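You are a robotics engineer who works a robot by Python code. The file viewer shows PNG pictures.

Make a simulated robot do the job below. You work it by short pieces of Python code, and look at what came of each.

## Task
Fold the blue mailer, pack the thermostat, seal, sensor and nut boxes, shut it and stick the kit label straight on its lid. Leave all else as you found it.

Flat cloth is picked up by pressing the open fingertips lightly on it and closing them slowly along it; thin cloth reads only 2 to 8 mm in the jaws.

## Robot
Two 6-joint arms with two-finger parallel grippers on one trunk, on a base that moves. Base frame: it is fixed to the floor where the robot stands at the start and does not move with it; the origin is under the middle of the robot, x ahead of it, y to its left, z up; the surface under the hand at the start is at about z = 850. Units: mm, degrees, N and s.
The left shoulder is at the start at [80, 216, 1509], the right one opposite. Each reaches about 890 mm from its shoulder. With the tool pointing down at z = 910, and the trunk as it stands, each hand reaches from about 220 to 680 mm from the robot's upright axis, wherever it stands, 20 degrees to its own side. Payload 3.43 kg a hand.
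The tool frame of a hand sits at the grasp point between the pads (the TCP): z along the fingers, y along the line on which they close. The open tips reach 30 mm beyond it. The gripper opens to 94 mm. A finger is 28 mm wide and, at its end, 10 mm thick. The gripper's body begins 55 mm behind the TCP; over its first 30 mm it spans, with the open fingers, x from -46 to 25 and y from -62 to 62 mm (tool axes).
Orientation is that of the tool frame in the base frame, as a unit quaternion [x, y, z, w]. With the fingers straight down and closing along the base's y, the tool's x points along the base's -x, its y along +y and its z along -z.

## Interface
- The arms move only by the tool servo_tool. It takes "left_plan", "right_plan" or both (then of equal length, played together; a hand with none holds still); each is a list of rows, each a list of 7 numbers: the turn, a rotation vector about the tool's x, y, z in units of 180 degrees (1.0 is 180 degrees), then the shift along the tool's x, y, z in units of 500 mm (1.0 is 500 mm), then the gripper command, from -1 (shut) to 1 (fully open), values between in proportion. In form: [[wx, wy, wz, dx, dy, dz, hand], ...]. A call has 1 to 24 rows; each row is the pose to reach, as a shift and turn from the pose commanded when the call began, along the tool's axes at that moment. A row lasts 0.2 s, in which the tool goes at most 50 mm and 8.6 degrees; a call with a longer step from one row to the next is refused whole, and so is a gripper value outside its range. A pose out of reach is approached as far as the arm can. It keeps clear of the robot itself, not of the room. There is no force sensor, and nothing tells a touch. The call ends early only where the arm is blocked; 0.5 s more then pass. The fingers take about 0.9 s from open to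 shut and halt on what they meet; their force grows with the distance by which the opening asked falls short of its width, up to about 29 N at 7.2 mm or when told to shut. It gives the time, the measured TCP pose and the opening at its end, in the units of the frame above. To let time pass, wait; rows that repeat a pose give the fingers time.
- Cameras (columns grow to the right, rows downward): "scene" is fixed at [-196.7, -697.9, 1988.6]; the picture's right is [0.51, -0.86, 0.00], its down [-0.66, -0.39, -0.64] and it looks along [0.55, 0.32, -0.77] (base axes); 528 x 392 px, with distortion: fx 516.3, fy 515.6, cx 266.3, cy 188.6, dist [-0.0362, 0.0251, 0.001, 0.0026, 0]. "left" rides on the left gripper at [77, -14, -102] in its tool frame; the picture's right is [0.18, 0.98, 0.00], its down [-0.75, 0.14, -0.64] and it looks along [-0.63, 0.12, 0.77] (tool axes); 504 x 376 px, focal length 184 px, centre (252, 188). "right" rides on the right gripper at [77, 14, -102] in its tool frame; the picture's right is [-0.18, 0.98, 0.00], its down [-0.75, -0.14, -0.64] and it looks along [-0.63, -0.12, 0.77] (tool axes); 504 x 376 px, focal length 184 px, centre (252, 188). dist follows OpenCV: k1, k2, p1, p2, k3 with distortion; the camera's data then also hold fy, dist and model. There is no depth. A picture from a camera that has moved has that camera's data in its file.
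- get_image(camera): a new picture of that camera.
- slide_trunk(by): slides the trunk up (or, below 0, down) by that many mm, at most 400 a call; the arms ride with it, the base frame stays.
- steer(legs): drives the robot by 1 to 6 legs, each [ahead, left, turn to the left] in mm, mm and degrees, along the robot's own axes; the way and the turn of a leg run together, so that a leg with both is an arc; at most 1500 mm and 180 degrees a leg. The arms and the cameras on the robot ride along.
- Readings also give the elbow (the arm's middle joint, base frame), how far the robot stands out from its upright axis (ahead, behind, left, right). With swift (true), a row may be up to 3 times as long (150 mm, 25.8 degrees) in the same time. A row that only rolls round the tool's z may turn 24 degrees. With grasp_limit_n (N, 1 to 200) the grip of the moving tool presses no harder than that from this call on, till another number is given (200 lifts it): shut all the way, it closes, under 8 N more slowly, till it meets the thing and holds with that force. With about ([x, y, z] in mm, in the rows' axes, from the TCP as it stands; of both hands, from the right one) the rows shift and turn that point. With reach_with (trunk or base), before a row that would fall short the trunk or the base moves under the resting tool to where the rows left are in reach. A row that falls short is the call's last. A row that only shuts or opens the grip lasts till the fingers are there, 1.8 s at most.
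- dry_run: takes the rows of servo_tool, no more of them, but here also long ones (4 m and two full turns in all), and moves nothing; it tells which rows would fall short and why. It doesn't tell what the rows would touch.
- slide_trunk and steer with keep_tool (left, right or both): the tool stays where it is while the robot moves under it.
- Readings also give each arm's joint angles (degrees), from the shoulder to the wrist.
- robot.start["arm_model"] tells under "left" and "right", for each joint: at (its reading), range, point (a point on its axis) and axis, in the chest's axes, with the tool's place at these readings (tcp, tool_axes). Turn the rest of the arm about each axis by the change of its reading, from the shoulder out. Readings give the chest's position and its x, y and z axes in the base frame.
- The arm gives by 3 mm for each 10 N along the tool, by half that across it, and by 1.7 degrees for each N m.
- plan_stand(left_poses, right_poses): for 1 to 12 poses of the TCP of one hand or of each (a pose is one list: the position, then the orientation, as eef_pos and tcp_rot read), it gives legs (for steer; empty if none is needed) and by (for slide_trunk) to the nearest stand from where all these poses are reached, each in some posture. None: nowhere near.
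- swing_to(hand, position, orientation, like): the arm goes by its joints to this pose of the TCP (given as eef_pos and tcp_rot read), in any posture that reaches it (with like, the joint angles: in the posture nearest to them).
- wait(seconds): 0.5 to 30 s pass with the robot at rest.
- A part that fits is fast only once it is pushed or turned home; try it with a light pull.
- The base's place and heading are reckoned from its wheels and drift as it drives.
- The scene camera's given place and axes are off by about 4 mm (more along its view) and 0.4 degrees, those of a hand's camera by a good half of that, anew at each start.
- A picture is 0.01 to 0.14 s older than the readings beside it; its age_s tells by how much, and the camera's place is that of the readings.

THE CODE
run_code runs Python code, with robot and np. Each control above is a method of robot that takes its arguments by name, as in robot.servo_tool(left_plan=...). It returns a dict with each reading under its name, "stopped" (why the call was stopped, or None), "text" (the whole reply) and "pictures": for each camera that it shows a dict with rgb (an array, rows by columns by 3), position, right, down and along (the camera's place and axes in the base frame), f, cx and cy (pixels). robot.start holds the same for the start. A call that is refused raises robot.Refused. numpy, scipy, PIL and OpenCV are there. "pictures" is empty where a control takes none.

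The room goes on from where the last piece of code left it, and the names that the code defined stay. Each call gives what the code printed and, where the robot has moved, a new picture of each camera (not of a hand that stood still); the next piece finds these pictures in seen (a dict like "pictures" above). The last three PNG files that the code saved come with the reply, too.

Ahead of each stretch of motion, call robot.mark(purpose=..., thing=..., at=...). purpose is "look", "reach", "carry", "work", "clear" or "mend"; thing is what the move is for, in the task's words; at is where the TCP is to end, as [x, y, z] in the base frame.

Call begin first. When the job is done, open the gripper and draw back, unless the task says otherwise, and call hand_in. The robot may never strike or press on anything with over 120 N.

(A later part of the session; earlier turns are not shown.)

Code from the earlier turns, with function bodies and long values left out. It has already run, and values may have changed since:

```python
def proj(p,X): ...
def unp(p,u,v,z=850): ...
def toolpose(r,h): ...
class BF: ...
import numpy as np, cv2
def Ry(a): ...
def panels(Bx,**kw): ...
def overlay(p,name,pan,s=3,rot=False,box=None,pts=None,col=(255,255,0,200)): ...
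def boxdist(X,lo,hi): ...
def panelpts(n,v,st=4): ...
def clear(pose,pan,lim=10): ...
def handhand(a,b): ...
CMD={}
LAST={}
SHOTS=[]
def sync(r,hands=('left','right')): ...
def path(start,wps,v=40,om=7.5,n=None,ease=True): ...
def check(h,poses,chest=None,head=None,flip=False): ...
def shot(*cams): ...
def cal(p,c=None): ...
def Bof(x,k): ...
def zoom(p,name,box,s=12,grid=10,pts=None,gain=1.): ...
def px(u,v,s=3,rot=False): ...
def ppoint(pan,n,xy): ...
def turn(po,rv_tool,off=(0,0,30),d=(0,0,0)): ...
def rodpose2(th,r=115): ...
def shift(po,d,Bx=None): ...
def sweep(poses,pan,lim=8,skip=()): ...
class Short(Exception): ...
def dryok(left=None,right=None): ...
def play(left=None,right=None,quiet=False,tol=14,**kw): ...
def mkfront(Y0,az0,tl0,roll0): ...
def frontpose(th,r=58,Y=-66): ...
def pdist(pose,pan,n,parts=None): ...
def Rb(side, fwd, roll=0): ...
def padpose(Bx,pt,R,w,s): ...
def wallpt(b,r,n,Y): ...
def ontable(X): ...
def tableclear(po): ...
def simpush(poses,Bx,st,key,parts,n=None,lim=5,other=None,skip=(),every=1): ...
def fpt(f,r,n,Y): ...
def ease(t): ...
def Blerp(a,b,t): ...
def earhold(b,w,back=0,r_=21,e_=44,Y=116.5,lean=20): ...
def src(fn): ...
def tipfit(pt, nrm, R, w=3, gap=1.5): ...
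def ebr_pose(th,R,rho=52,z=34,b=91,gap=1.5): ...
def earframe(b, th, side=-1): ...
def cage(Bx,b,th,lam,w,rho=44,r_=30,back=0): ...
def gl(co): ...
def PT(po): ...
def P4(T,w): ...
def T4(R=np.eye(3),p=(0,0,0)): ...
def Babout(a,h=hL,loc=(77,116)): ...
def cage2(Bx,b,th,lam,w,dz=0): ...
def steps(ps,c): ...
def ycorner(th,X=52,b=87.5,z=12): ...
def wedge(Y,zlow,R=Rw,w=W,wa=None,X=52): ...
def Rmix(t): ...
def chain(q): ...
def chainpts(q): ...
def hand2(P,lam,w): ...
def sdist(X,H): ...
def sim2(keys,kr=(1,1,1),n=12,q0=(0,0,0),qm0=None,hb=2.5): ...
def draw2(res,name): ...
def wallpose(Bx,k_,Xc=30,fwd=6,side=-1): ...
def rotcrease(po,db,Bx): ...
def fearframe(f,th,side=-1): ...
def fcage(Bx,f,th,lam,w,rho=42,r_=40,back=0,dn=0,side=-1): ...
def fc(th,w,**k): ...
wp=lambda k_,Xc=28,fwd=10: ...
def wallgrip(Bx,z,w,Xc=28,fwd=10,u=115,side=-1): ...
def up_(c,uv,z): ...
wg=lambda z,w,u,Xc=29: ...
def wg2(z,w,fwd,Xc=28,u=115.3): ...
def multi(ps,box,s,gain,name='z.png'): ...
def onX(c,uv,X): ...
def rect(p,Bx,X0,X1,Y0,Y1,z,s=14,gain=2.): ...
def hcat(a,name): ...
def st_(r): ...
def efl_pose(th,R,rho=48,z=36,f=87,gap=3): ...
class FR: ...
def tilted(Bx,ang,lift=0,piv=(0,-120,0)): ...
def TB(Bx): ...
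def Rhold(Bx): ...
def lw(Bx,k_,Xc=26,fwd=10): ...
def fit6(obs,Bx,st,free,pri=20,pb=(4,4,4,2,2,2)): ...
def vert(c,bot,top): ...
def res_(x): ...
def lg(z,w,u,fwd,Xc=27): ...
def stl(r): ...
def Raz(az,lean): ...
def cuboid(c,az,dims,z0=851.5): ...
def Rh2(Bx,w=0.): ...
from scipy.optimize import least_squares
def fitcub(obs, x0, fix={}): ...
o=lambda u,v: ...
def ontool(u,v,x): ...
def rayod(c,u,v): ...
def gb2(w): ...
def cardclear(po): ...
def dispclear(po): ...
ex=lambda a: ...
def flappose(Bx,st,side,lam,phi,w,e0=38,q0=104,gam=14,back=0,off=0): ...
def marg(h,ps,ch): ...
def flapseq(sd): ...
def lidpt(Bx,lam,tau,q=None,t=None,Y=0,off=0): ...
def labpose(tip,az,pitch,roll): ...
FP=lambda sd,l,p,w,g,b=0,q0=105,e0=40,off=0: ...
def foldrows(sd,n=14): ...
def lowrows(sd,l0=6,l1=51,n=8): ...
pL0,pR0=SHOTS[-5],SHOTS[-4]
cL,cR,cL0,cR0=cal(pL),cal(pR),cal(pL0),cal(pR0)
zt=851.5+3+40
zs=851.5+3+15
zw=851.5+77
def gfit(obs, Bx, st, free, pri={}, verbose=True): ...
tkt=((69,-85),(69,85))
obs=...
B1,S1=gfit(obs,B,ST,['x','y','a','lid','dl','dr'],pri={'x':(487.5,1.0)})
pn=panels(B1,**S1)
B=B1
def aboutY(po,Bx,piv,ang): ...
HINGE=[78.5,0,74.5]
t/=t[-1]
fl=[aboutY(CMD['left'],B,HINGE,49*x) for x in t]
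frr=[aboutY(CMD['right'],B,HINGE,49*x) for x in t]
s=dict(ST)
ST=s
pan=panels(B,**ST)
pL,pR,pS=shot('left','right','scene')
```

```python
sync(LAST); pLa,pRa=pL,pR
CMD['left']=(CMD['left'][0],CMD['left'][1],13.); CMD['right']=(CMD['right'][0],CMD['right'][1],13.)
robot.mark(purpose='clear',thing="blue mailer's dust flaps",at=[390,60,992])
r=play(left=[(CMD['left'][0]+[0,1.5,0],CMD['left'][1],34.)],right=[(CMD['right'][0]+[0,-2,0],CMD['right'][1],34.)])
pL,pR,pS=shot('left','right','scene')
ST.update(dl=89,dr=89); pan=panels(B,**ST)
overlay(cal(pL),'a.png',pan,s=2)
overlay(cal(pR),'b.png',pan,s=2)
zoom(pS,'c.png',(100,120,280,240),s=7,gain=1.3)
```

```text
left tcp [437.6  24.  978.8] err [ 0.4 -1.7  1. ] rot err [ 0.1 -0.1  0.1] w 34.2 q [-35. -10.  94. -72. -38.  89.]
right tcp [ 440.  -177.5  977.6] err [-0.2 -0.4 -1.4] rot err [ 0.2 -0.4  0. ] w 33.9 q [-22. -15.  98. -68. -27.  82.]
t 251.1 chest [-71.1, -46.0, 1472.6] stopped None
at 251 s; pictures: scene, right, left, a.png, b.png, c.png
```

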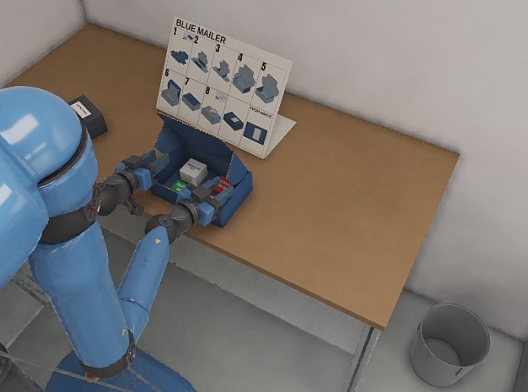

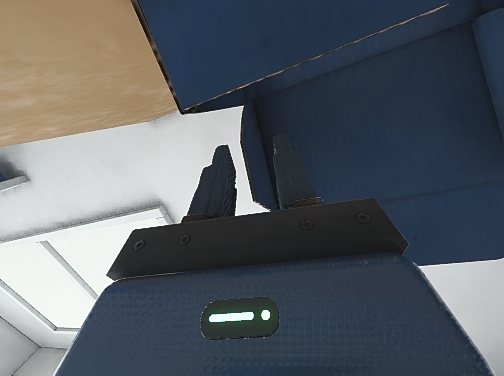

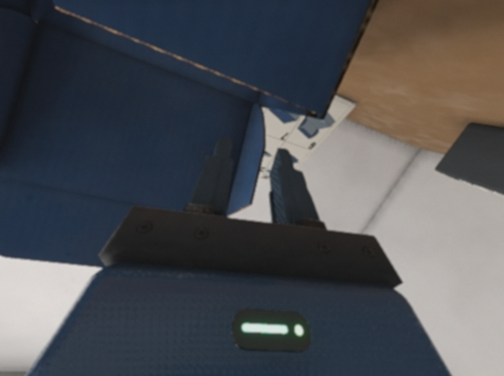

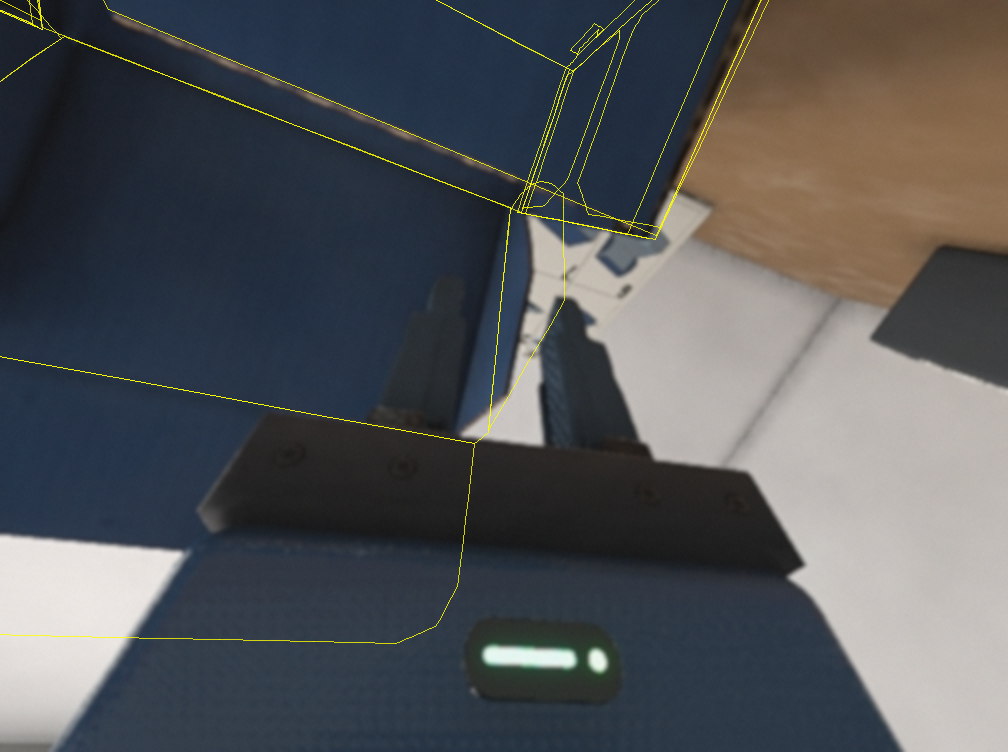

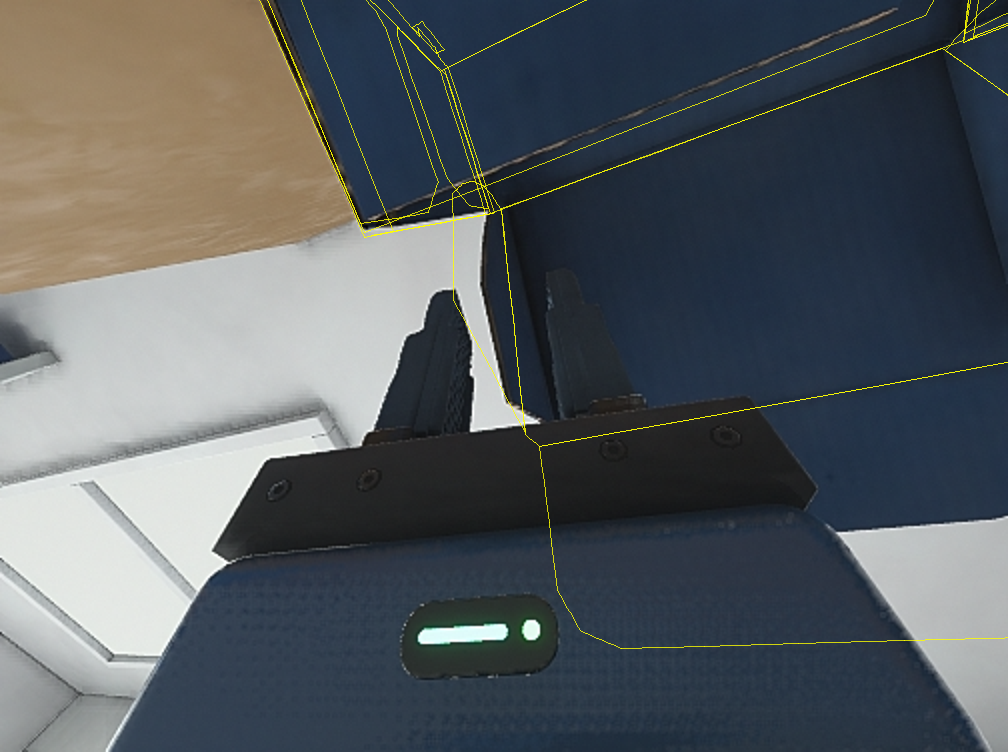

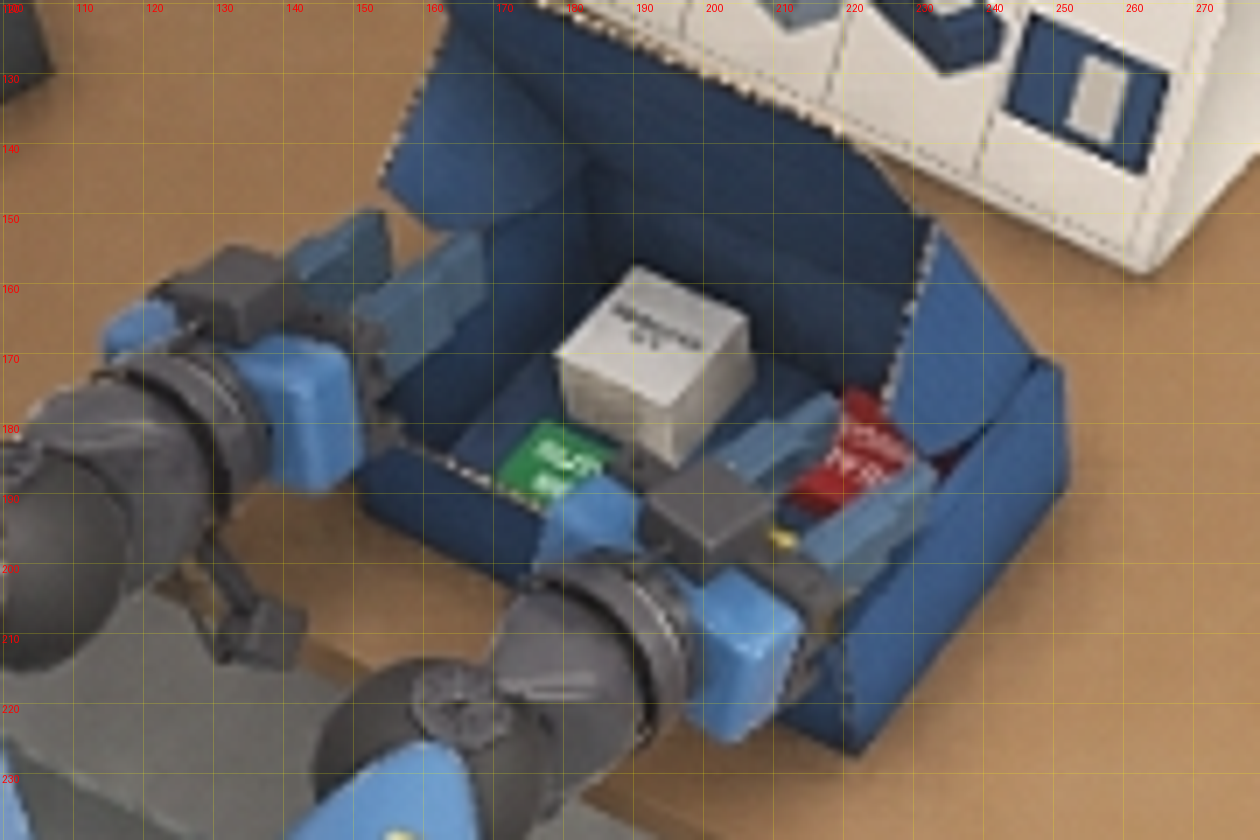

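```python
cL,cR=cal(pL),cal(pR)
zoom(pL,'a.png',(200,90,350,230),s=8,gain=2.2); zoom(pR,'b.png',(160,90,310,230),s=8,gain=2.5)
p2=lambda u,v:px(u,v,2)
obs=[(cL,'dl',(66,-120),p2(508,396)),(cR,'dr',(66,120),p2(505,402)),
 (cL,'tuck',((65,-85),(65,85)),p2(0,535)),(cL,'tuck',((65,-85),(65,85)),p2(185,550)),(cR,'tuck',((65,-85),(65,85)),p2(835,530)),(cR,'tuck',((65,-85),(65,85)),p2(1007,516))]
B1,S1=gfit(obs,B,ST,['lid','tuck','dl','dr'])
overlay(cal(pS),'c.png',panels(B1,**S1),s=7,box=(100,100,280,240))
```

```text
{'lid': 31.4, 'tuck': -11.3, 'dl': 88.5, 'dr': 87.6} res [-0.2  1.  -0.2 -0.9  2.9  3.2 -3.6 -2.6]
at 251 s; pictures: a.png, b.png, c.png
```

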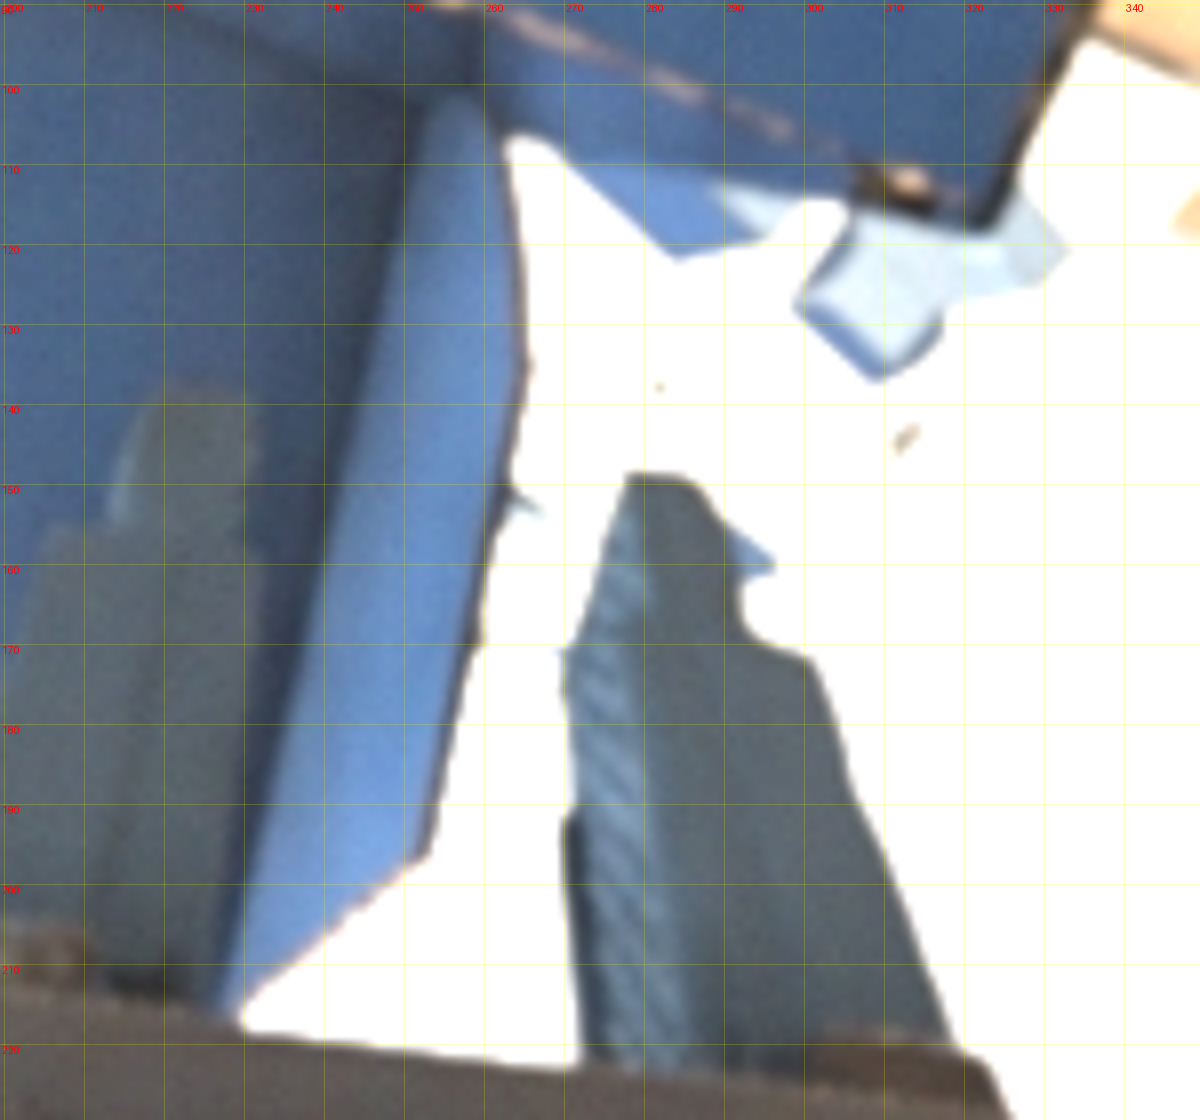

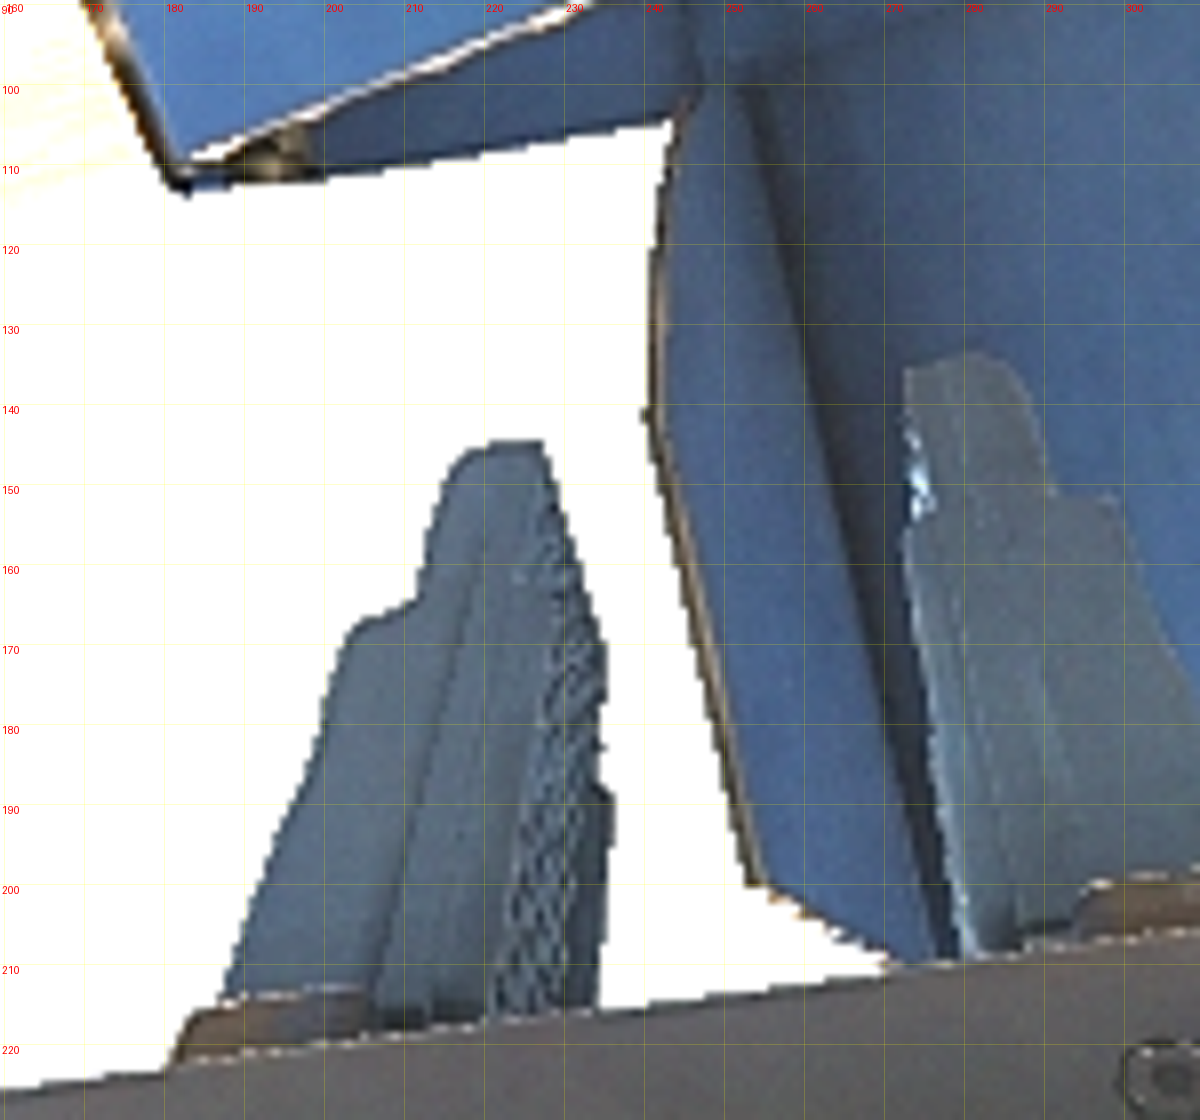

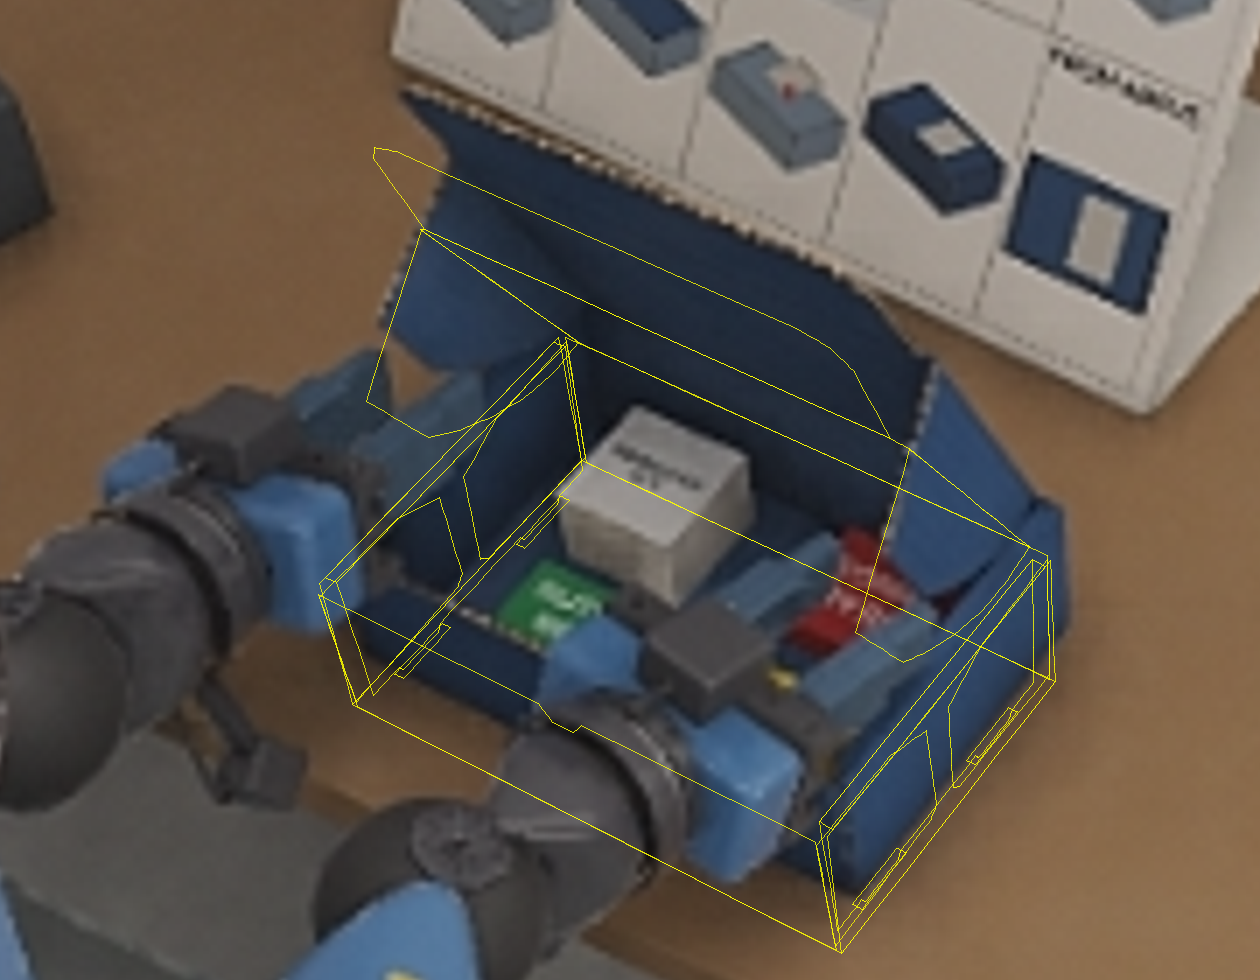

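```python
for i in range(len(SHOTS)-24,len(SHOTS)):
    p=SHOTS[i]; print(i,p['cam'],np.round(p['tool'][0]) if 'tool' in p else '')
```

```text
141 left [ 835.  331. 1077.]
142 left [ 529. -124.  894.]
143 left [652. 366. 941.]
144 left [655. 372. 888.]
145 left [ 472. -126.  890.]
146 left [555. 183. 933.]
147 left [563. 179. 886.]
148 left [472. -26. 891.]
149 right [ 522. -335. 1118.]
150 scene 
151 left [ 553.  131. 1096.]
152 right [ 555. -283. 1099.]
153 scene 
154 left [ 586.   90. 1055.]
155 right [ 588. -241. 1055.]
156 left [ 521.   22. 1058.]
157 right [ 522. -176. 1058.]
158 scene 
159 left [437.  24. 978.]
160 right [ 440. -175.  979.]
161 scene 
162 left [438.  24. 979.]
163 right [ 440. -178.  978.]
164 scene
at 251 s; pictures: none, as the robot has not moved
```

```python
zoom(SHOTS[149],'a.png',(310,20,480,215),s=7,gain=1.8)
zoom(SHOTS[152],'b.png',(215,20,335,230),s=6,gain=1.6)
zoom(SHOTS[151],'c.png',(180,20,300,230),s=6,gain=1.8)
```

```text
at 251 s; pictures: a.png, b.png, c.png
```

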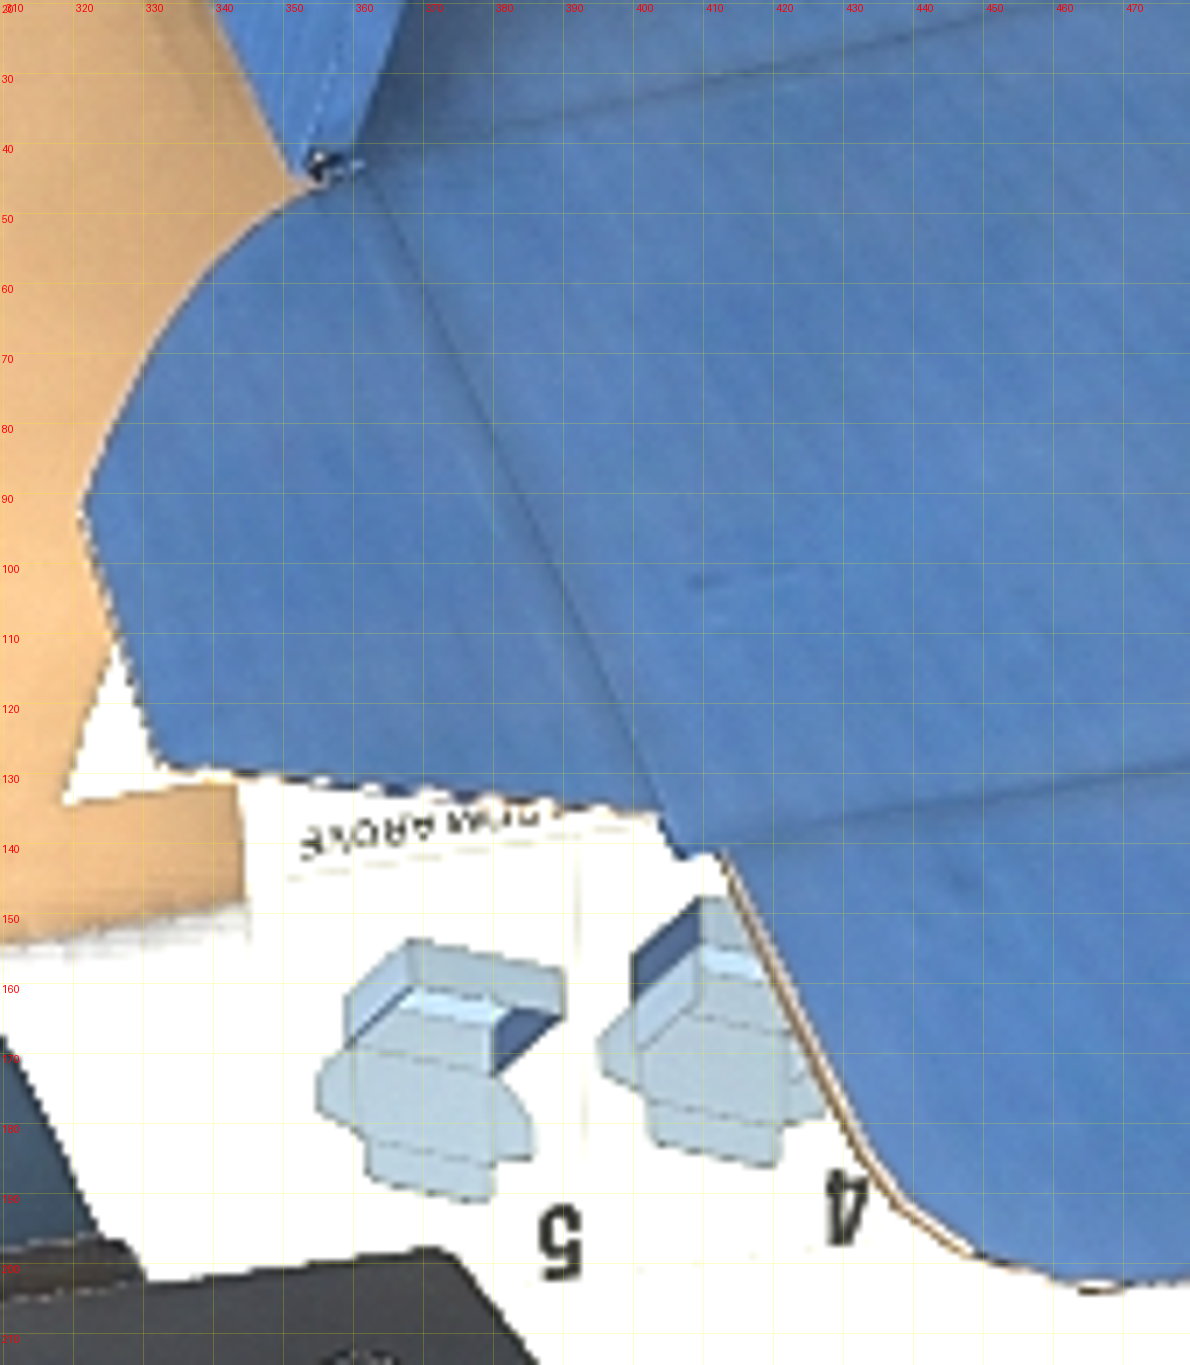

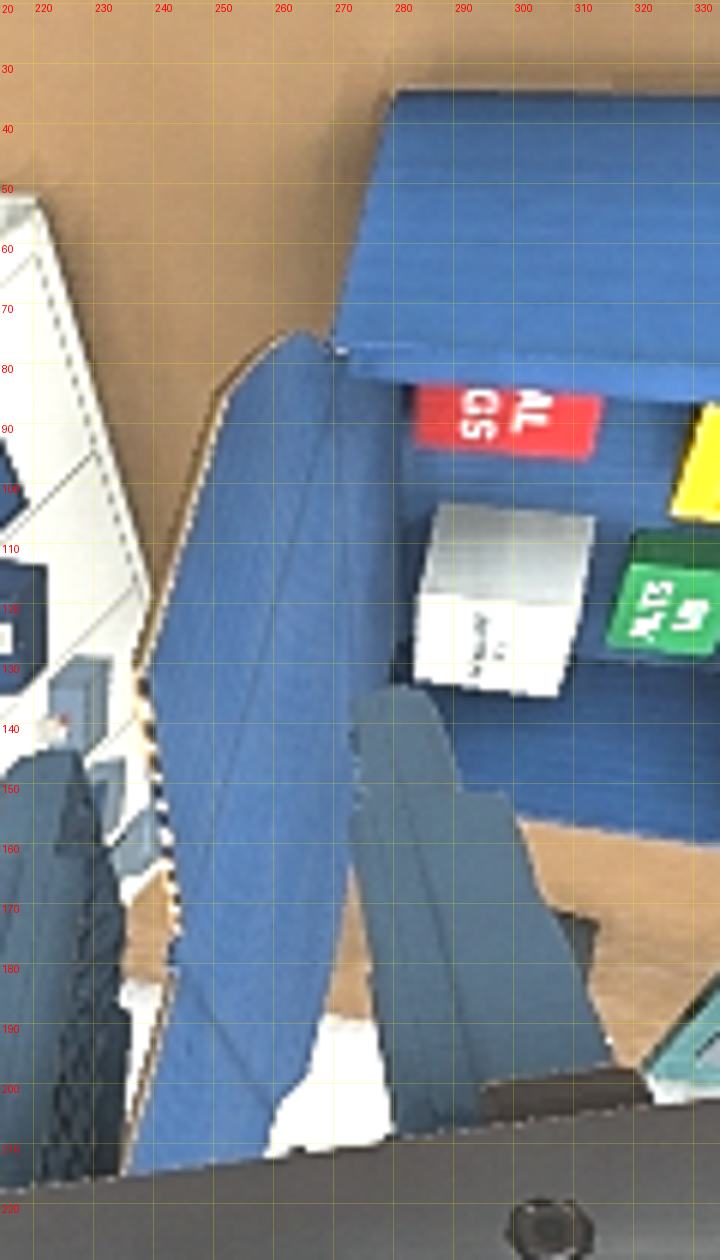

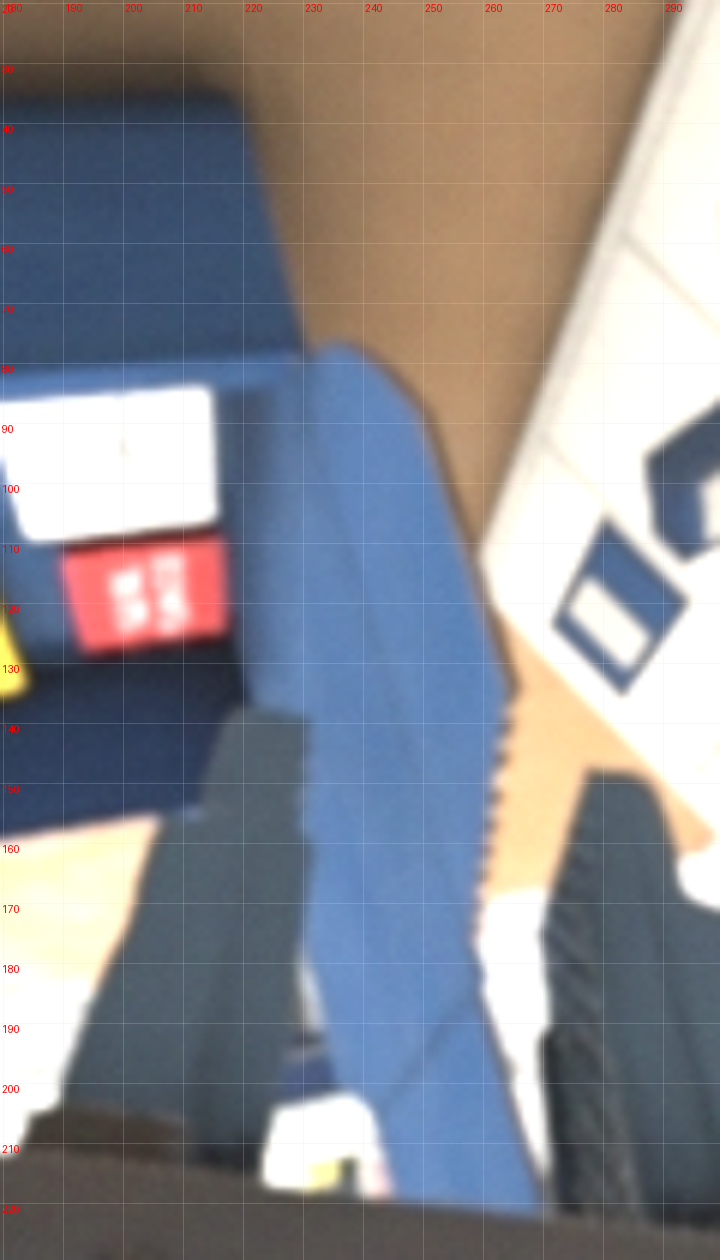

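```python
B0=BF(504.5,-76.3,0.4,851.5)
c149,c152,c151=cal(SHOTS[149]),cal(SHOTS[152]),cal(SHOTS[151])
def tri2(lst):
    A=np.zeros((3,3)); b=np.zeros(3)
    for c_,uv in lst:
        o_,d_=rayod(c_,*uv); d_=d_/np.linalg.norm(d_); M=np.eye(3)-np.outer(d_,d_); A+=M; b+=M@o_
    X=np.linalg.solve(A,b); return X
print('corner2',B0.b(tri2([(c149,(332,129.5)),(c152,(238,131.5))])).round(1))
print('corner1',B0.b(tri2([(c149,(321,92)),(c152,(250.5,86))])).round(1))
print('tuck root',B0.b(tri2([(c149,(412.5,141)),(c152,(243.3,183))])).round(1))
def onXb(c_,uv,X,Bx=B0):
    o_,d_=rayod(c_,*uv); ob=Bx.b(o_); db=Bx.R.T@d_; return (ob+db*(X-ob[0])/db[0]).round(1)
for nme,uv in dict(c2=(332,129.5),c1=(321,92),fl_crease=(403.5,136),lidcorner=(406,142),tuckroot=(412.5,141),tuckcrease=(480,128.5),hingeline=(440,24),flapcrease0=(362,44),notch=(352,47),f1=(339,58),f2=(330,71),tucktop=(470,203),tuckside=(433,185)).items():
    print(nme,onXb(c149,uv,78.5),onXb(c149,uv,81))
print('L',[onXb(c151,uv,80) for uv in [(265,134),(251,88),(259,183)]]); print('R',[onXb(c152,uv,80) for uv in [(238,131.5),(250.5,86),(243.3,183)]])
```

```text
corner2 [  85.1 -170.8  191.2]
corner1 [  85.1 -169.4  134.2]
tuck root [ 86.4 -97.  223.5]
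c2 [  78.5 -173.5  194.6] [  81.  -172.5  192.9]
c1 [  78.5 -172.5  138.3] [  81.  -171.5  135.8]
fl_crease [  78.5 -108.6  218.1] [  81.  -106.7  216.7]
lidcorner [  78.5 -108.9  225.4] [  81.  -107.   224.1]
tuckroot [  78.5 -102.9  225.5] [  81.  -100.9  224.2]
tuckcrease [ 78.5 -42.3 224.3] [ 81.  -39.5 223. ]
hingeline [ 78.5 -11.6  70. ] [81.  -8.4 66.5]
flapcrease0 [  78.5 -105.3   72.9] [  81.  -103.3   69.5]
notch [  78.5 -118.1   74.1] [  81.  -116.3   70.7]
f1 [  78.5 -138.3   88.5] [  81.  -136.8   85.3]
f2 [  78.5 -154.3  107.5] [  81.  -153.   104.5]
tucktop [ 78.5 -83.5 293.6] [ 81.  -81.3 293.2]
tuckside [  78.5 -104.   273.4] [  81.  -102.1  272.7]
L [array([ 80. , 182.6, 197.8]), array([ 80. , 182.1, 147.2]), array([ 80. , 115.9, 226.5])]
R [array([  80. , -185.1,  200.3]), array([  80. , -184.8,  150.4]), array([  80. , -123.5,  231.8])]
at 251 s; pictures: none, as the robot has not moved
```

```python
if 'panels_old' not in globals(): panels_old=panels
def panels(Bx,**kw):
    pn=panels_old(Bx,**kw); d=Bx.R@np.array([0,0,-2.8])
    for n in ('lid','tuck','dl','dr'):
        X,M,poly=pn[n]; M=M.copy(); M[:3,3]+=d; pn[n]=(X+d,M,poly)
    return pn
T69=((69,-85),(69,85)); Ftop=((74.5,-116),(74.5,116))
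obs=[(cL,'dl',(65,-121.5),(252.7,196)),(cR,'dr',(65,121.5),(254,200)),(cR,'dr',(65,65),(241,141)),(cL,'dl',(65,-65),(264.5,136)),
 (cL,'tuck',T69,p2(0,535)),(cL,'tuck',T69,p2(185,550)),(cR,'tuck',T69,p2(835,530)),(cR,'tuck',T69,p2(1007,516)),(cL,'dl',(0,-145),(228,217))]
B1,S1=gfit(obs,B,ST,['lid','tuck','dl','dr'])
B1,S1=gfit(obs,B,ST,['x','y','a','lid','tuck','dl','dr'],pri={'x':(488,1.5),'y':(-76.7,1.5),'a':(0,.7),'tuck':(0,3)})
overlay(cL,'a.png',panels(B1,**S1),s=2); overlay(cR,'b.png',panels(B1,**S1),s=2)
pn=panels(B1,**S1)
for h,n in(('left','dl'),('right','dr')):
    p_,R_=toolpose(LAST,h); M=pn[n][1]; print(h,'tip in flap',(np.linalg.inv(M)@np.r_[p_+R_[:,2]*30,1])[:3].round(1),B1.b(p_+R_[:,2]*30).round(1))
```

```text
{'lid': 29.1, 'tuck': -8.0, 'dl': 88.6, 'dr': 87.6} res [-1.5  4.3 -0.3  1.4 -0.8 -4.2  0.5  0.2  2.9  3.2 -3.6 -2.6  1.3  0.6]
{'x': 490.9, 'y': -76.8, 'a': -1.4, 'lid': 28.7, 'tuck': -2.6, 'dl': 87.4, 'dr': 87.1} res [-0.8  2.3  0.3  2.  -1.  -3.2  0.2  0.3  1.7  2.9 -3.6 -1.8  0.5 -2.2  1.9 -0.1 -2.1 -0.9]
left tip in flap [ 72.3 -89.2   9.7] [-27.1 102.1 119. ]
right tip in flap [66.2 84.5  8.7] [ -19.5 -103.1  117.7]
at 251 s; pictures: a.png, b.png
```

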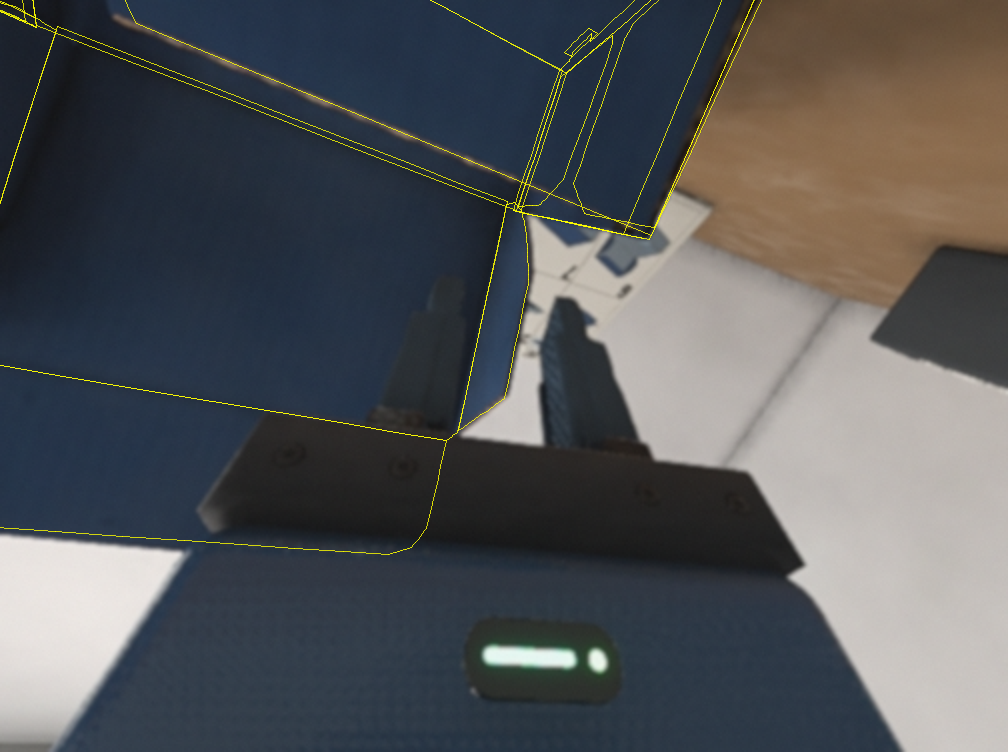

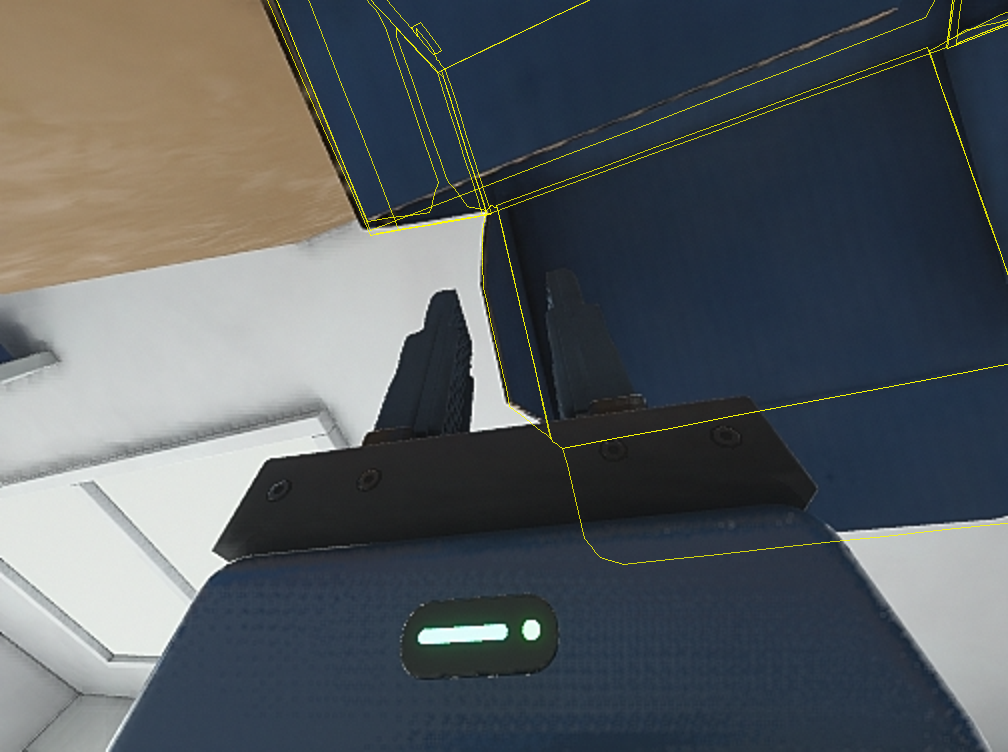

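```python
B=BF(489.5,-76.8,-0.5,851.5); ST.update(lid=28.7,tuck=-2,dl=87.5,dr=87.5); pan=panels(B,**ST)
def stw(**k): s=dict(ST); s.update(k); return s
def clear2(pose,pan,lim=10,skip=()):
    pos,R_,w=pose; res={}
    for n,v in pan.items():
        if n.startswith('slot') or n in skip: continue
        X=(panelpts(n,v)-pos)@R_
        for g,(lo,hi) in gb2(w).items():
            d=boxdist(X,lo,hi).min()-1.5
            if d<lim: res[g+'/'+n]=round(float(d),1)
    return res
def worst(lst,lim=12,skip=()):
    w={}
    for po,pn in lst:
        for k,v in clear2(po,pn,lim,skip).items(): w[k]=min(w.get(k,99),v)
    return w
LG=lambda lam,w,b=0: flappose(B,ST,'l',lam,88,w,e0=50,q0=79,gam=42,back=b)
LAM=38
print('L grip',LG(28.7,7)[0],worst([(LG(LAM,7),panels(B,**stw(lid=LAM,tuck=t))) for t in range(0,116,10)]+[(LG(LAM,26),panels(B,**stw(lid=LAM,tuck=110)))],15),tableclear(LG(LAM,7)))
check('left',[LG(28.7,7),LG(LAM,7)])
DEL=2.6
def tuckB(lam,tau,lean,w,tc=43,gap=0,Y=-5,side=0):
    M=panels(B,**stw(lid=lam,tuck=tau))['tuck'][1]; u=M[:3,0]; n=-M[:3,2]
    R_=B.R@Rb(side,lean,90)
    sup=3.0*abs(R_[:,1]@n)+14*abs(R_[:,0]@n)+2.0   # rounded tip, centre 2 mm behind its face
    cen=M[:3,3]+u*tc+M[:3,1]*Y+n*(DEL+gap+sup)
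    return (cen-R_[:,1]*(w/2+5)-R_[:,2]*28,R_,float(w))
rows=[(LAM,-2,18,15),(LAM,-2,18,0)]+[(LAM,t,18-12*t/107,0) for t in range(10,108,12)]+[(LAM,107,6,0)]
ps=[tuckB(l,t,le,66,gap=g) for l,t,le,g in rows]
for ch in (1472.6,1509): Q=check('right',ps,chest=[-71,-46,ch]); print(Q[:,4].round())
for (l,t,le,g),po in zip(rows,ps): print(t,po[0].round(),clear2(po,panels(B,**stw(lid=l,tuck=t)),8))
print(min(handhand(po,LG(LAM,7)) for po in ps))
```

```text
L grip [460.06903627  34.40660923 982.33107819] {'f+/dl': 1.4, 'f-/dl': 2.4, 'g+/dl': 1.4, 'g-/dl': 2.5, 'f+/tl': 14.5, 'f+/il': 14.5, 'body/tuck': 7.6, 'g-/tuck': 7.2} 32.2
left 2 rows; d max 545 min margin 50.8 q min [-28. -10.  87. -91. -29.  56.] max [-27.  -9.  96. -52. -25.  95.] step 38.0
right 12 rows; d max 531 min margin 2.7 q min [ -23.   21.   91.   -8. -112.  -70.] max [ -21.   25.  105.   -2. -109.  -68.] step 3.0
[-111. -111. -112. -112. -112. -112. -111. -111. -110. -109. -109. -109.]
right 12 rows; d max 547 min margin 8.6 q min [ -23.   18.   86.   -8. -106.  -70.] max [ -21.   22.  102.   -2. -103.  -68.] step 3.0
[-106. -105. -106. -106. -106. -106. -106. -105. -104. -104. -103. -103.]
-2 [ 498.  -82. 1133.] {}
-2 [ 486.  -82. 1124.] {'f+/tuck': 0.9, 'g+/tuck': 2.9}
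10 [ 479.  -82. 1119.] {'f+/tuck': 0.4}
22 [ 473.  -82. 1112.] {'f+/tuck': 0.5}
34 [ 468.  -82. 1103.] {'f+/tuck': 1.2}
46 [ 466.  -82. 1093.] {'f+/tuck': 0.8}
58 [ 465.  -82. 1083.] {'f+/tuck': 0.9}
70 [ 467.  -82. 1073.] {'f+/tuck': 1.1}
82 [ 470.  -82. 1064.] {'f+/tuck': 0.8}
94 [ 474.  -82. 1056.] {'f+/tuck': 0.3}
106 [ 480.  -82. 1048.] {'f+/tuck': 0.5}
107 [ 481.  -82. 1048.] {'f+/tuck': 0.6}
(49.5, 'f+/body')
at 251 s; pictures: none, as the robot has not moved
```

```python
TAU=109
for w in (50,54,58,62,66):
    po=tuckB(LAM,TAU,8,w); pn=panels(B,**stw(lid=LAM,tuck=TAU)); M=pn['lid'][1]
    A=po[0]+po[1]@[0,-w/2,30]; print(w,clear2(po,pn,12),(np.linalg.inv(M)@np.r_[A,1])[:3].round(1))
sync(LAST); CMD['left']=(CMD['left'][0],CMD['left'][1],34.); CMD['right']=(CMD['right'][0],CMD['right'][1],34.)
R0=CMD['right']; L0=CMD['left']
WP=56.
Rpre=tuckB(LAM,-2,22,WP,gap=14)
Rside=(Rpre[0]+[-22,-165,-18],B.R@Rb(0,30,72),WP)
wps=[(R0[0]-R0[1][:,2]*22+[0,-8,0],R0[1],36.),(R0[0]+[-25,-70,25],B.R@Rb(0,66,8),42.),(R0[0]+[-5,-85,85],B.R@Rb(0,46,42),50.),Rside]
pr=path(R0,wps,v=40,om=8.2)
pl=path(L0,[LG(28.7,32,18),LG(28.7,26)],n=5)
print(len(pr),worst([(p,pan) for p in pr],20)); print(worst([(p,pan) for p in pl],10),steps(pl,L0))
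Q=check('right',pr); check('left',pl)
pr2=path(Rside,[(Rpre[0]+[-6,-80,0],B.R@Rb(0,24,84),WP),Rpre],v=40,om=7)
print(len(pr2),worst([(p,panels(B,**stw(lid=LAM))) for p in pr2],20)); check('right',pr2)
dryok(left=pl+[pl[-1]]*(len(pr)-5),right=pr)
```

```text
50 {'f-/lid': 2.8, 'f+/tuck': 0.6} [116.2  -5.   -4.3]
54 {'f-/lid': 6.5, 'f+/tuck': 0.6} [114.2  -5.   -7.8]
58 {'f-/lid': 9.8, 'f+/tuck': 0.6} [112.3  -5.  -11.3]
62 {'f+/tuck': 0.6} [110.4  -5.  -14.8]
66 {'f+/tuck': 0.6} [108.5  -5.  -18.4]
13 {'f+/dr': 3.6, 'f-/dr': 18.8}
{'f+/dl': 8.7} (np.float64(10.2), np.float64(4.2))
right 13 rows; d max 490 min margin 15.6 q min [-22. -22. 101. -68. -99. -70.] max [  1.   8. 125.   1. -23.  82.] step 37.0
left 5 rows; d max 517 min margin 48.6 q min [-34. -12.  95. -70. -37.  56.] max [-27.  -9.  98. -52. -29.  84.] step 11.0
6 {'f+/tuck': 5.2, 'g+/tuck': 4.8}
right 6 rows; d max 466 min margin 6.4 q min [ -23.    9.  107.   -9. -109.  -72.] max [  -5.   22.  121.   -3. -101.  -70.] step 5.0
at 251 s; pictures: scene
```

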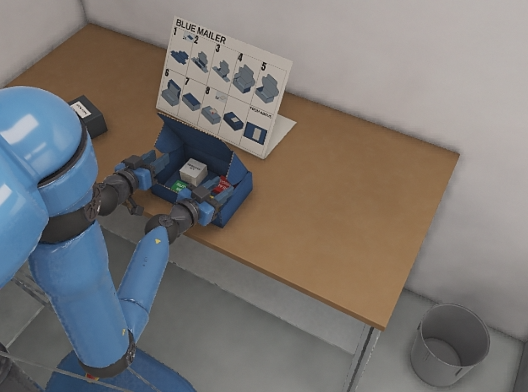

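```python
WP=50.
Rpre=tuckB(LAM,-2,21,WP,gap=21)
Rside=(Rpre[0]+[-24,-165,-20],B.R@Rb(0,30,72),WP)
wps=[(R0[0]-R0[1][:,2]*32+[0,-8,-2],R0[1],38.),(R0[0]+[-36,-70,20],B.R@Rb(0,66,8),42.),(R0[0]+[-10,-88,85],B.R@Rb(0,46,42),WP),Rside]
pr=path(R0,wps,v=36,om=8.2)
w_=worst([(p,pan) for p in pr],20); print(len(pr),w_); check('right',pr)
assert min(w_.values(),default=99)>8
pl=path(L0,[LG(28.7,32,18),LG(28.7,24)],n=5)
robot.mark(purpose='reach',thing="blue mailer's tuck and left dust flap",at=[float(x) for x in Rpre[0].round()])
r=play(left=pl,right=pr)
pL,pR,pS=shot('left','right','scene')
overlay(cal(pL),'a.png',pan,s=2); overlay(cal(pR),'b.png',pan,s=3)
```

```text
14 {'f+/dr': 13.9, 'f-/dr': 16.0}
right 14 rows; d max 493 min margin 15.6 q min [-23. -23. 101. -69. -99. -70.] max [  1.   8. 125.   2. -21.  83.] step 33.0
left tcp [461.5  36.1 980.1] err [ 1.4  1.7 -2.2] rot err [-0.3  0.1  0. ] w 23.8 q [-27. -10.  96. -52. -29.  57.]
right tcp [ 470.2 -246.1 1115.3] err [0.5 0.7 0.3] rot err [-0.   0.3  0.3] w 49.7 q [  -2.    9.  121.   -1. -100.  -70.]
t 254.7 chest [-70.7, -45.9, 1472.6] stopped None
at 255 s; pictures: scene, right, left, a.png, b.png
```

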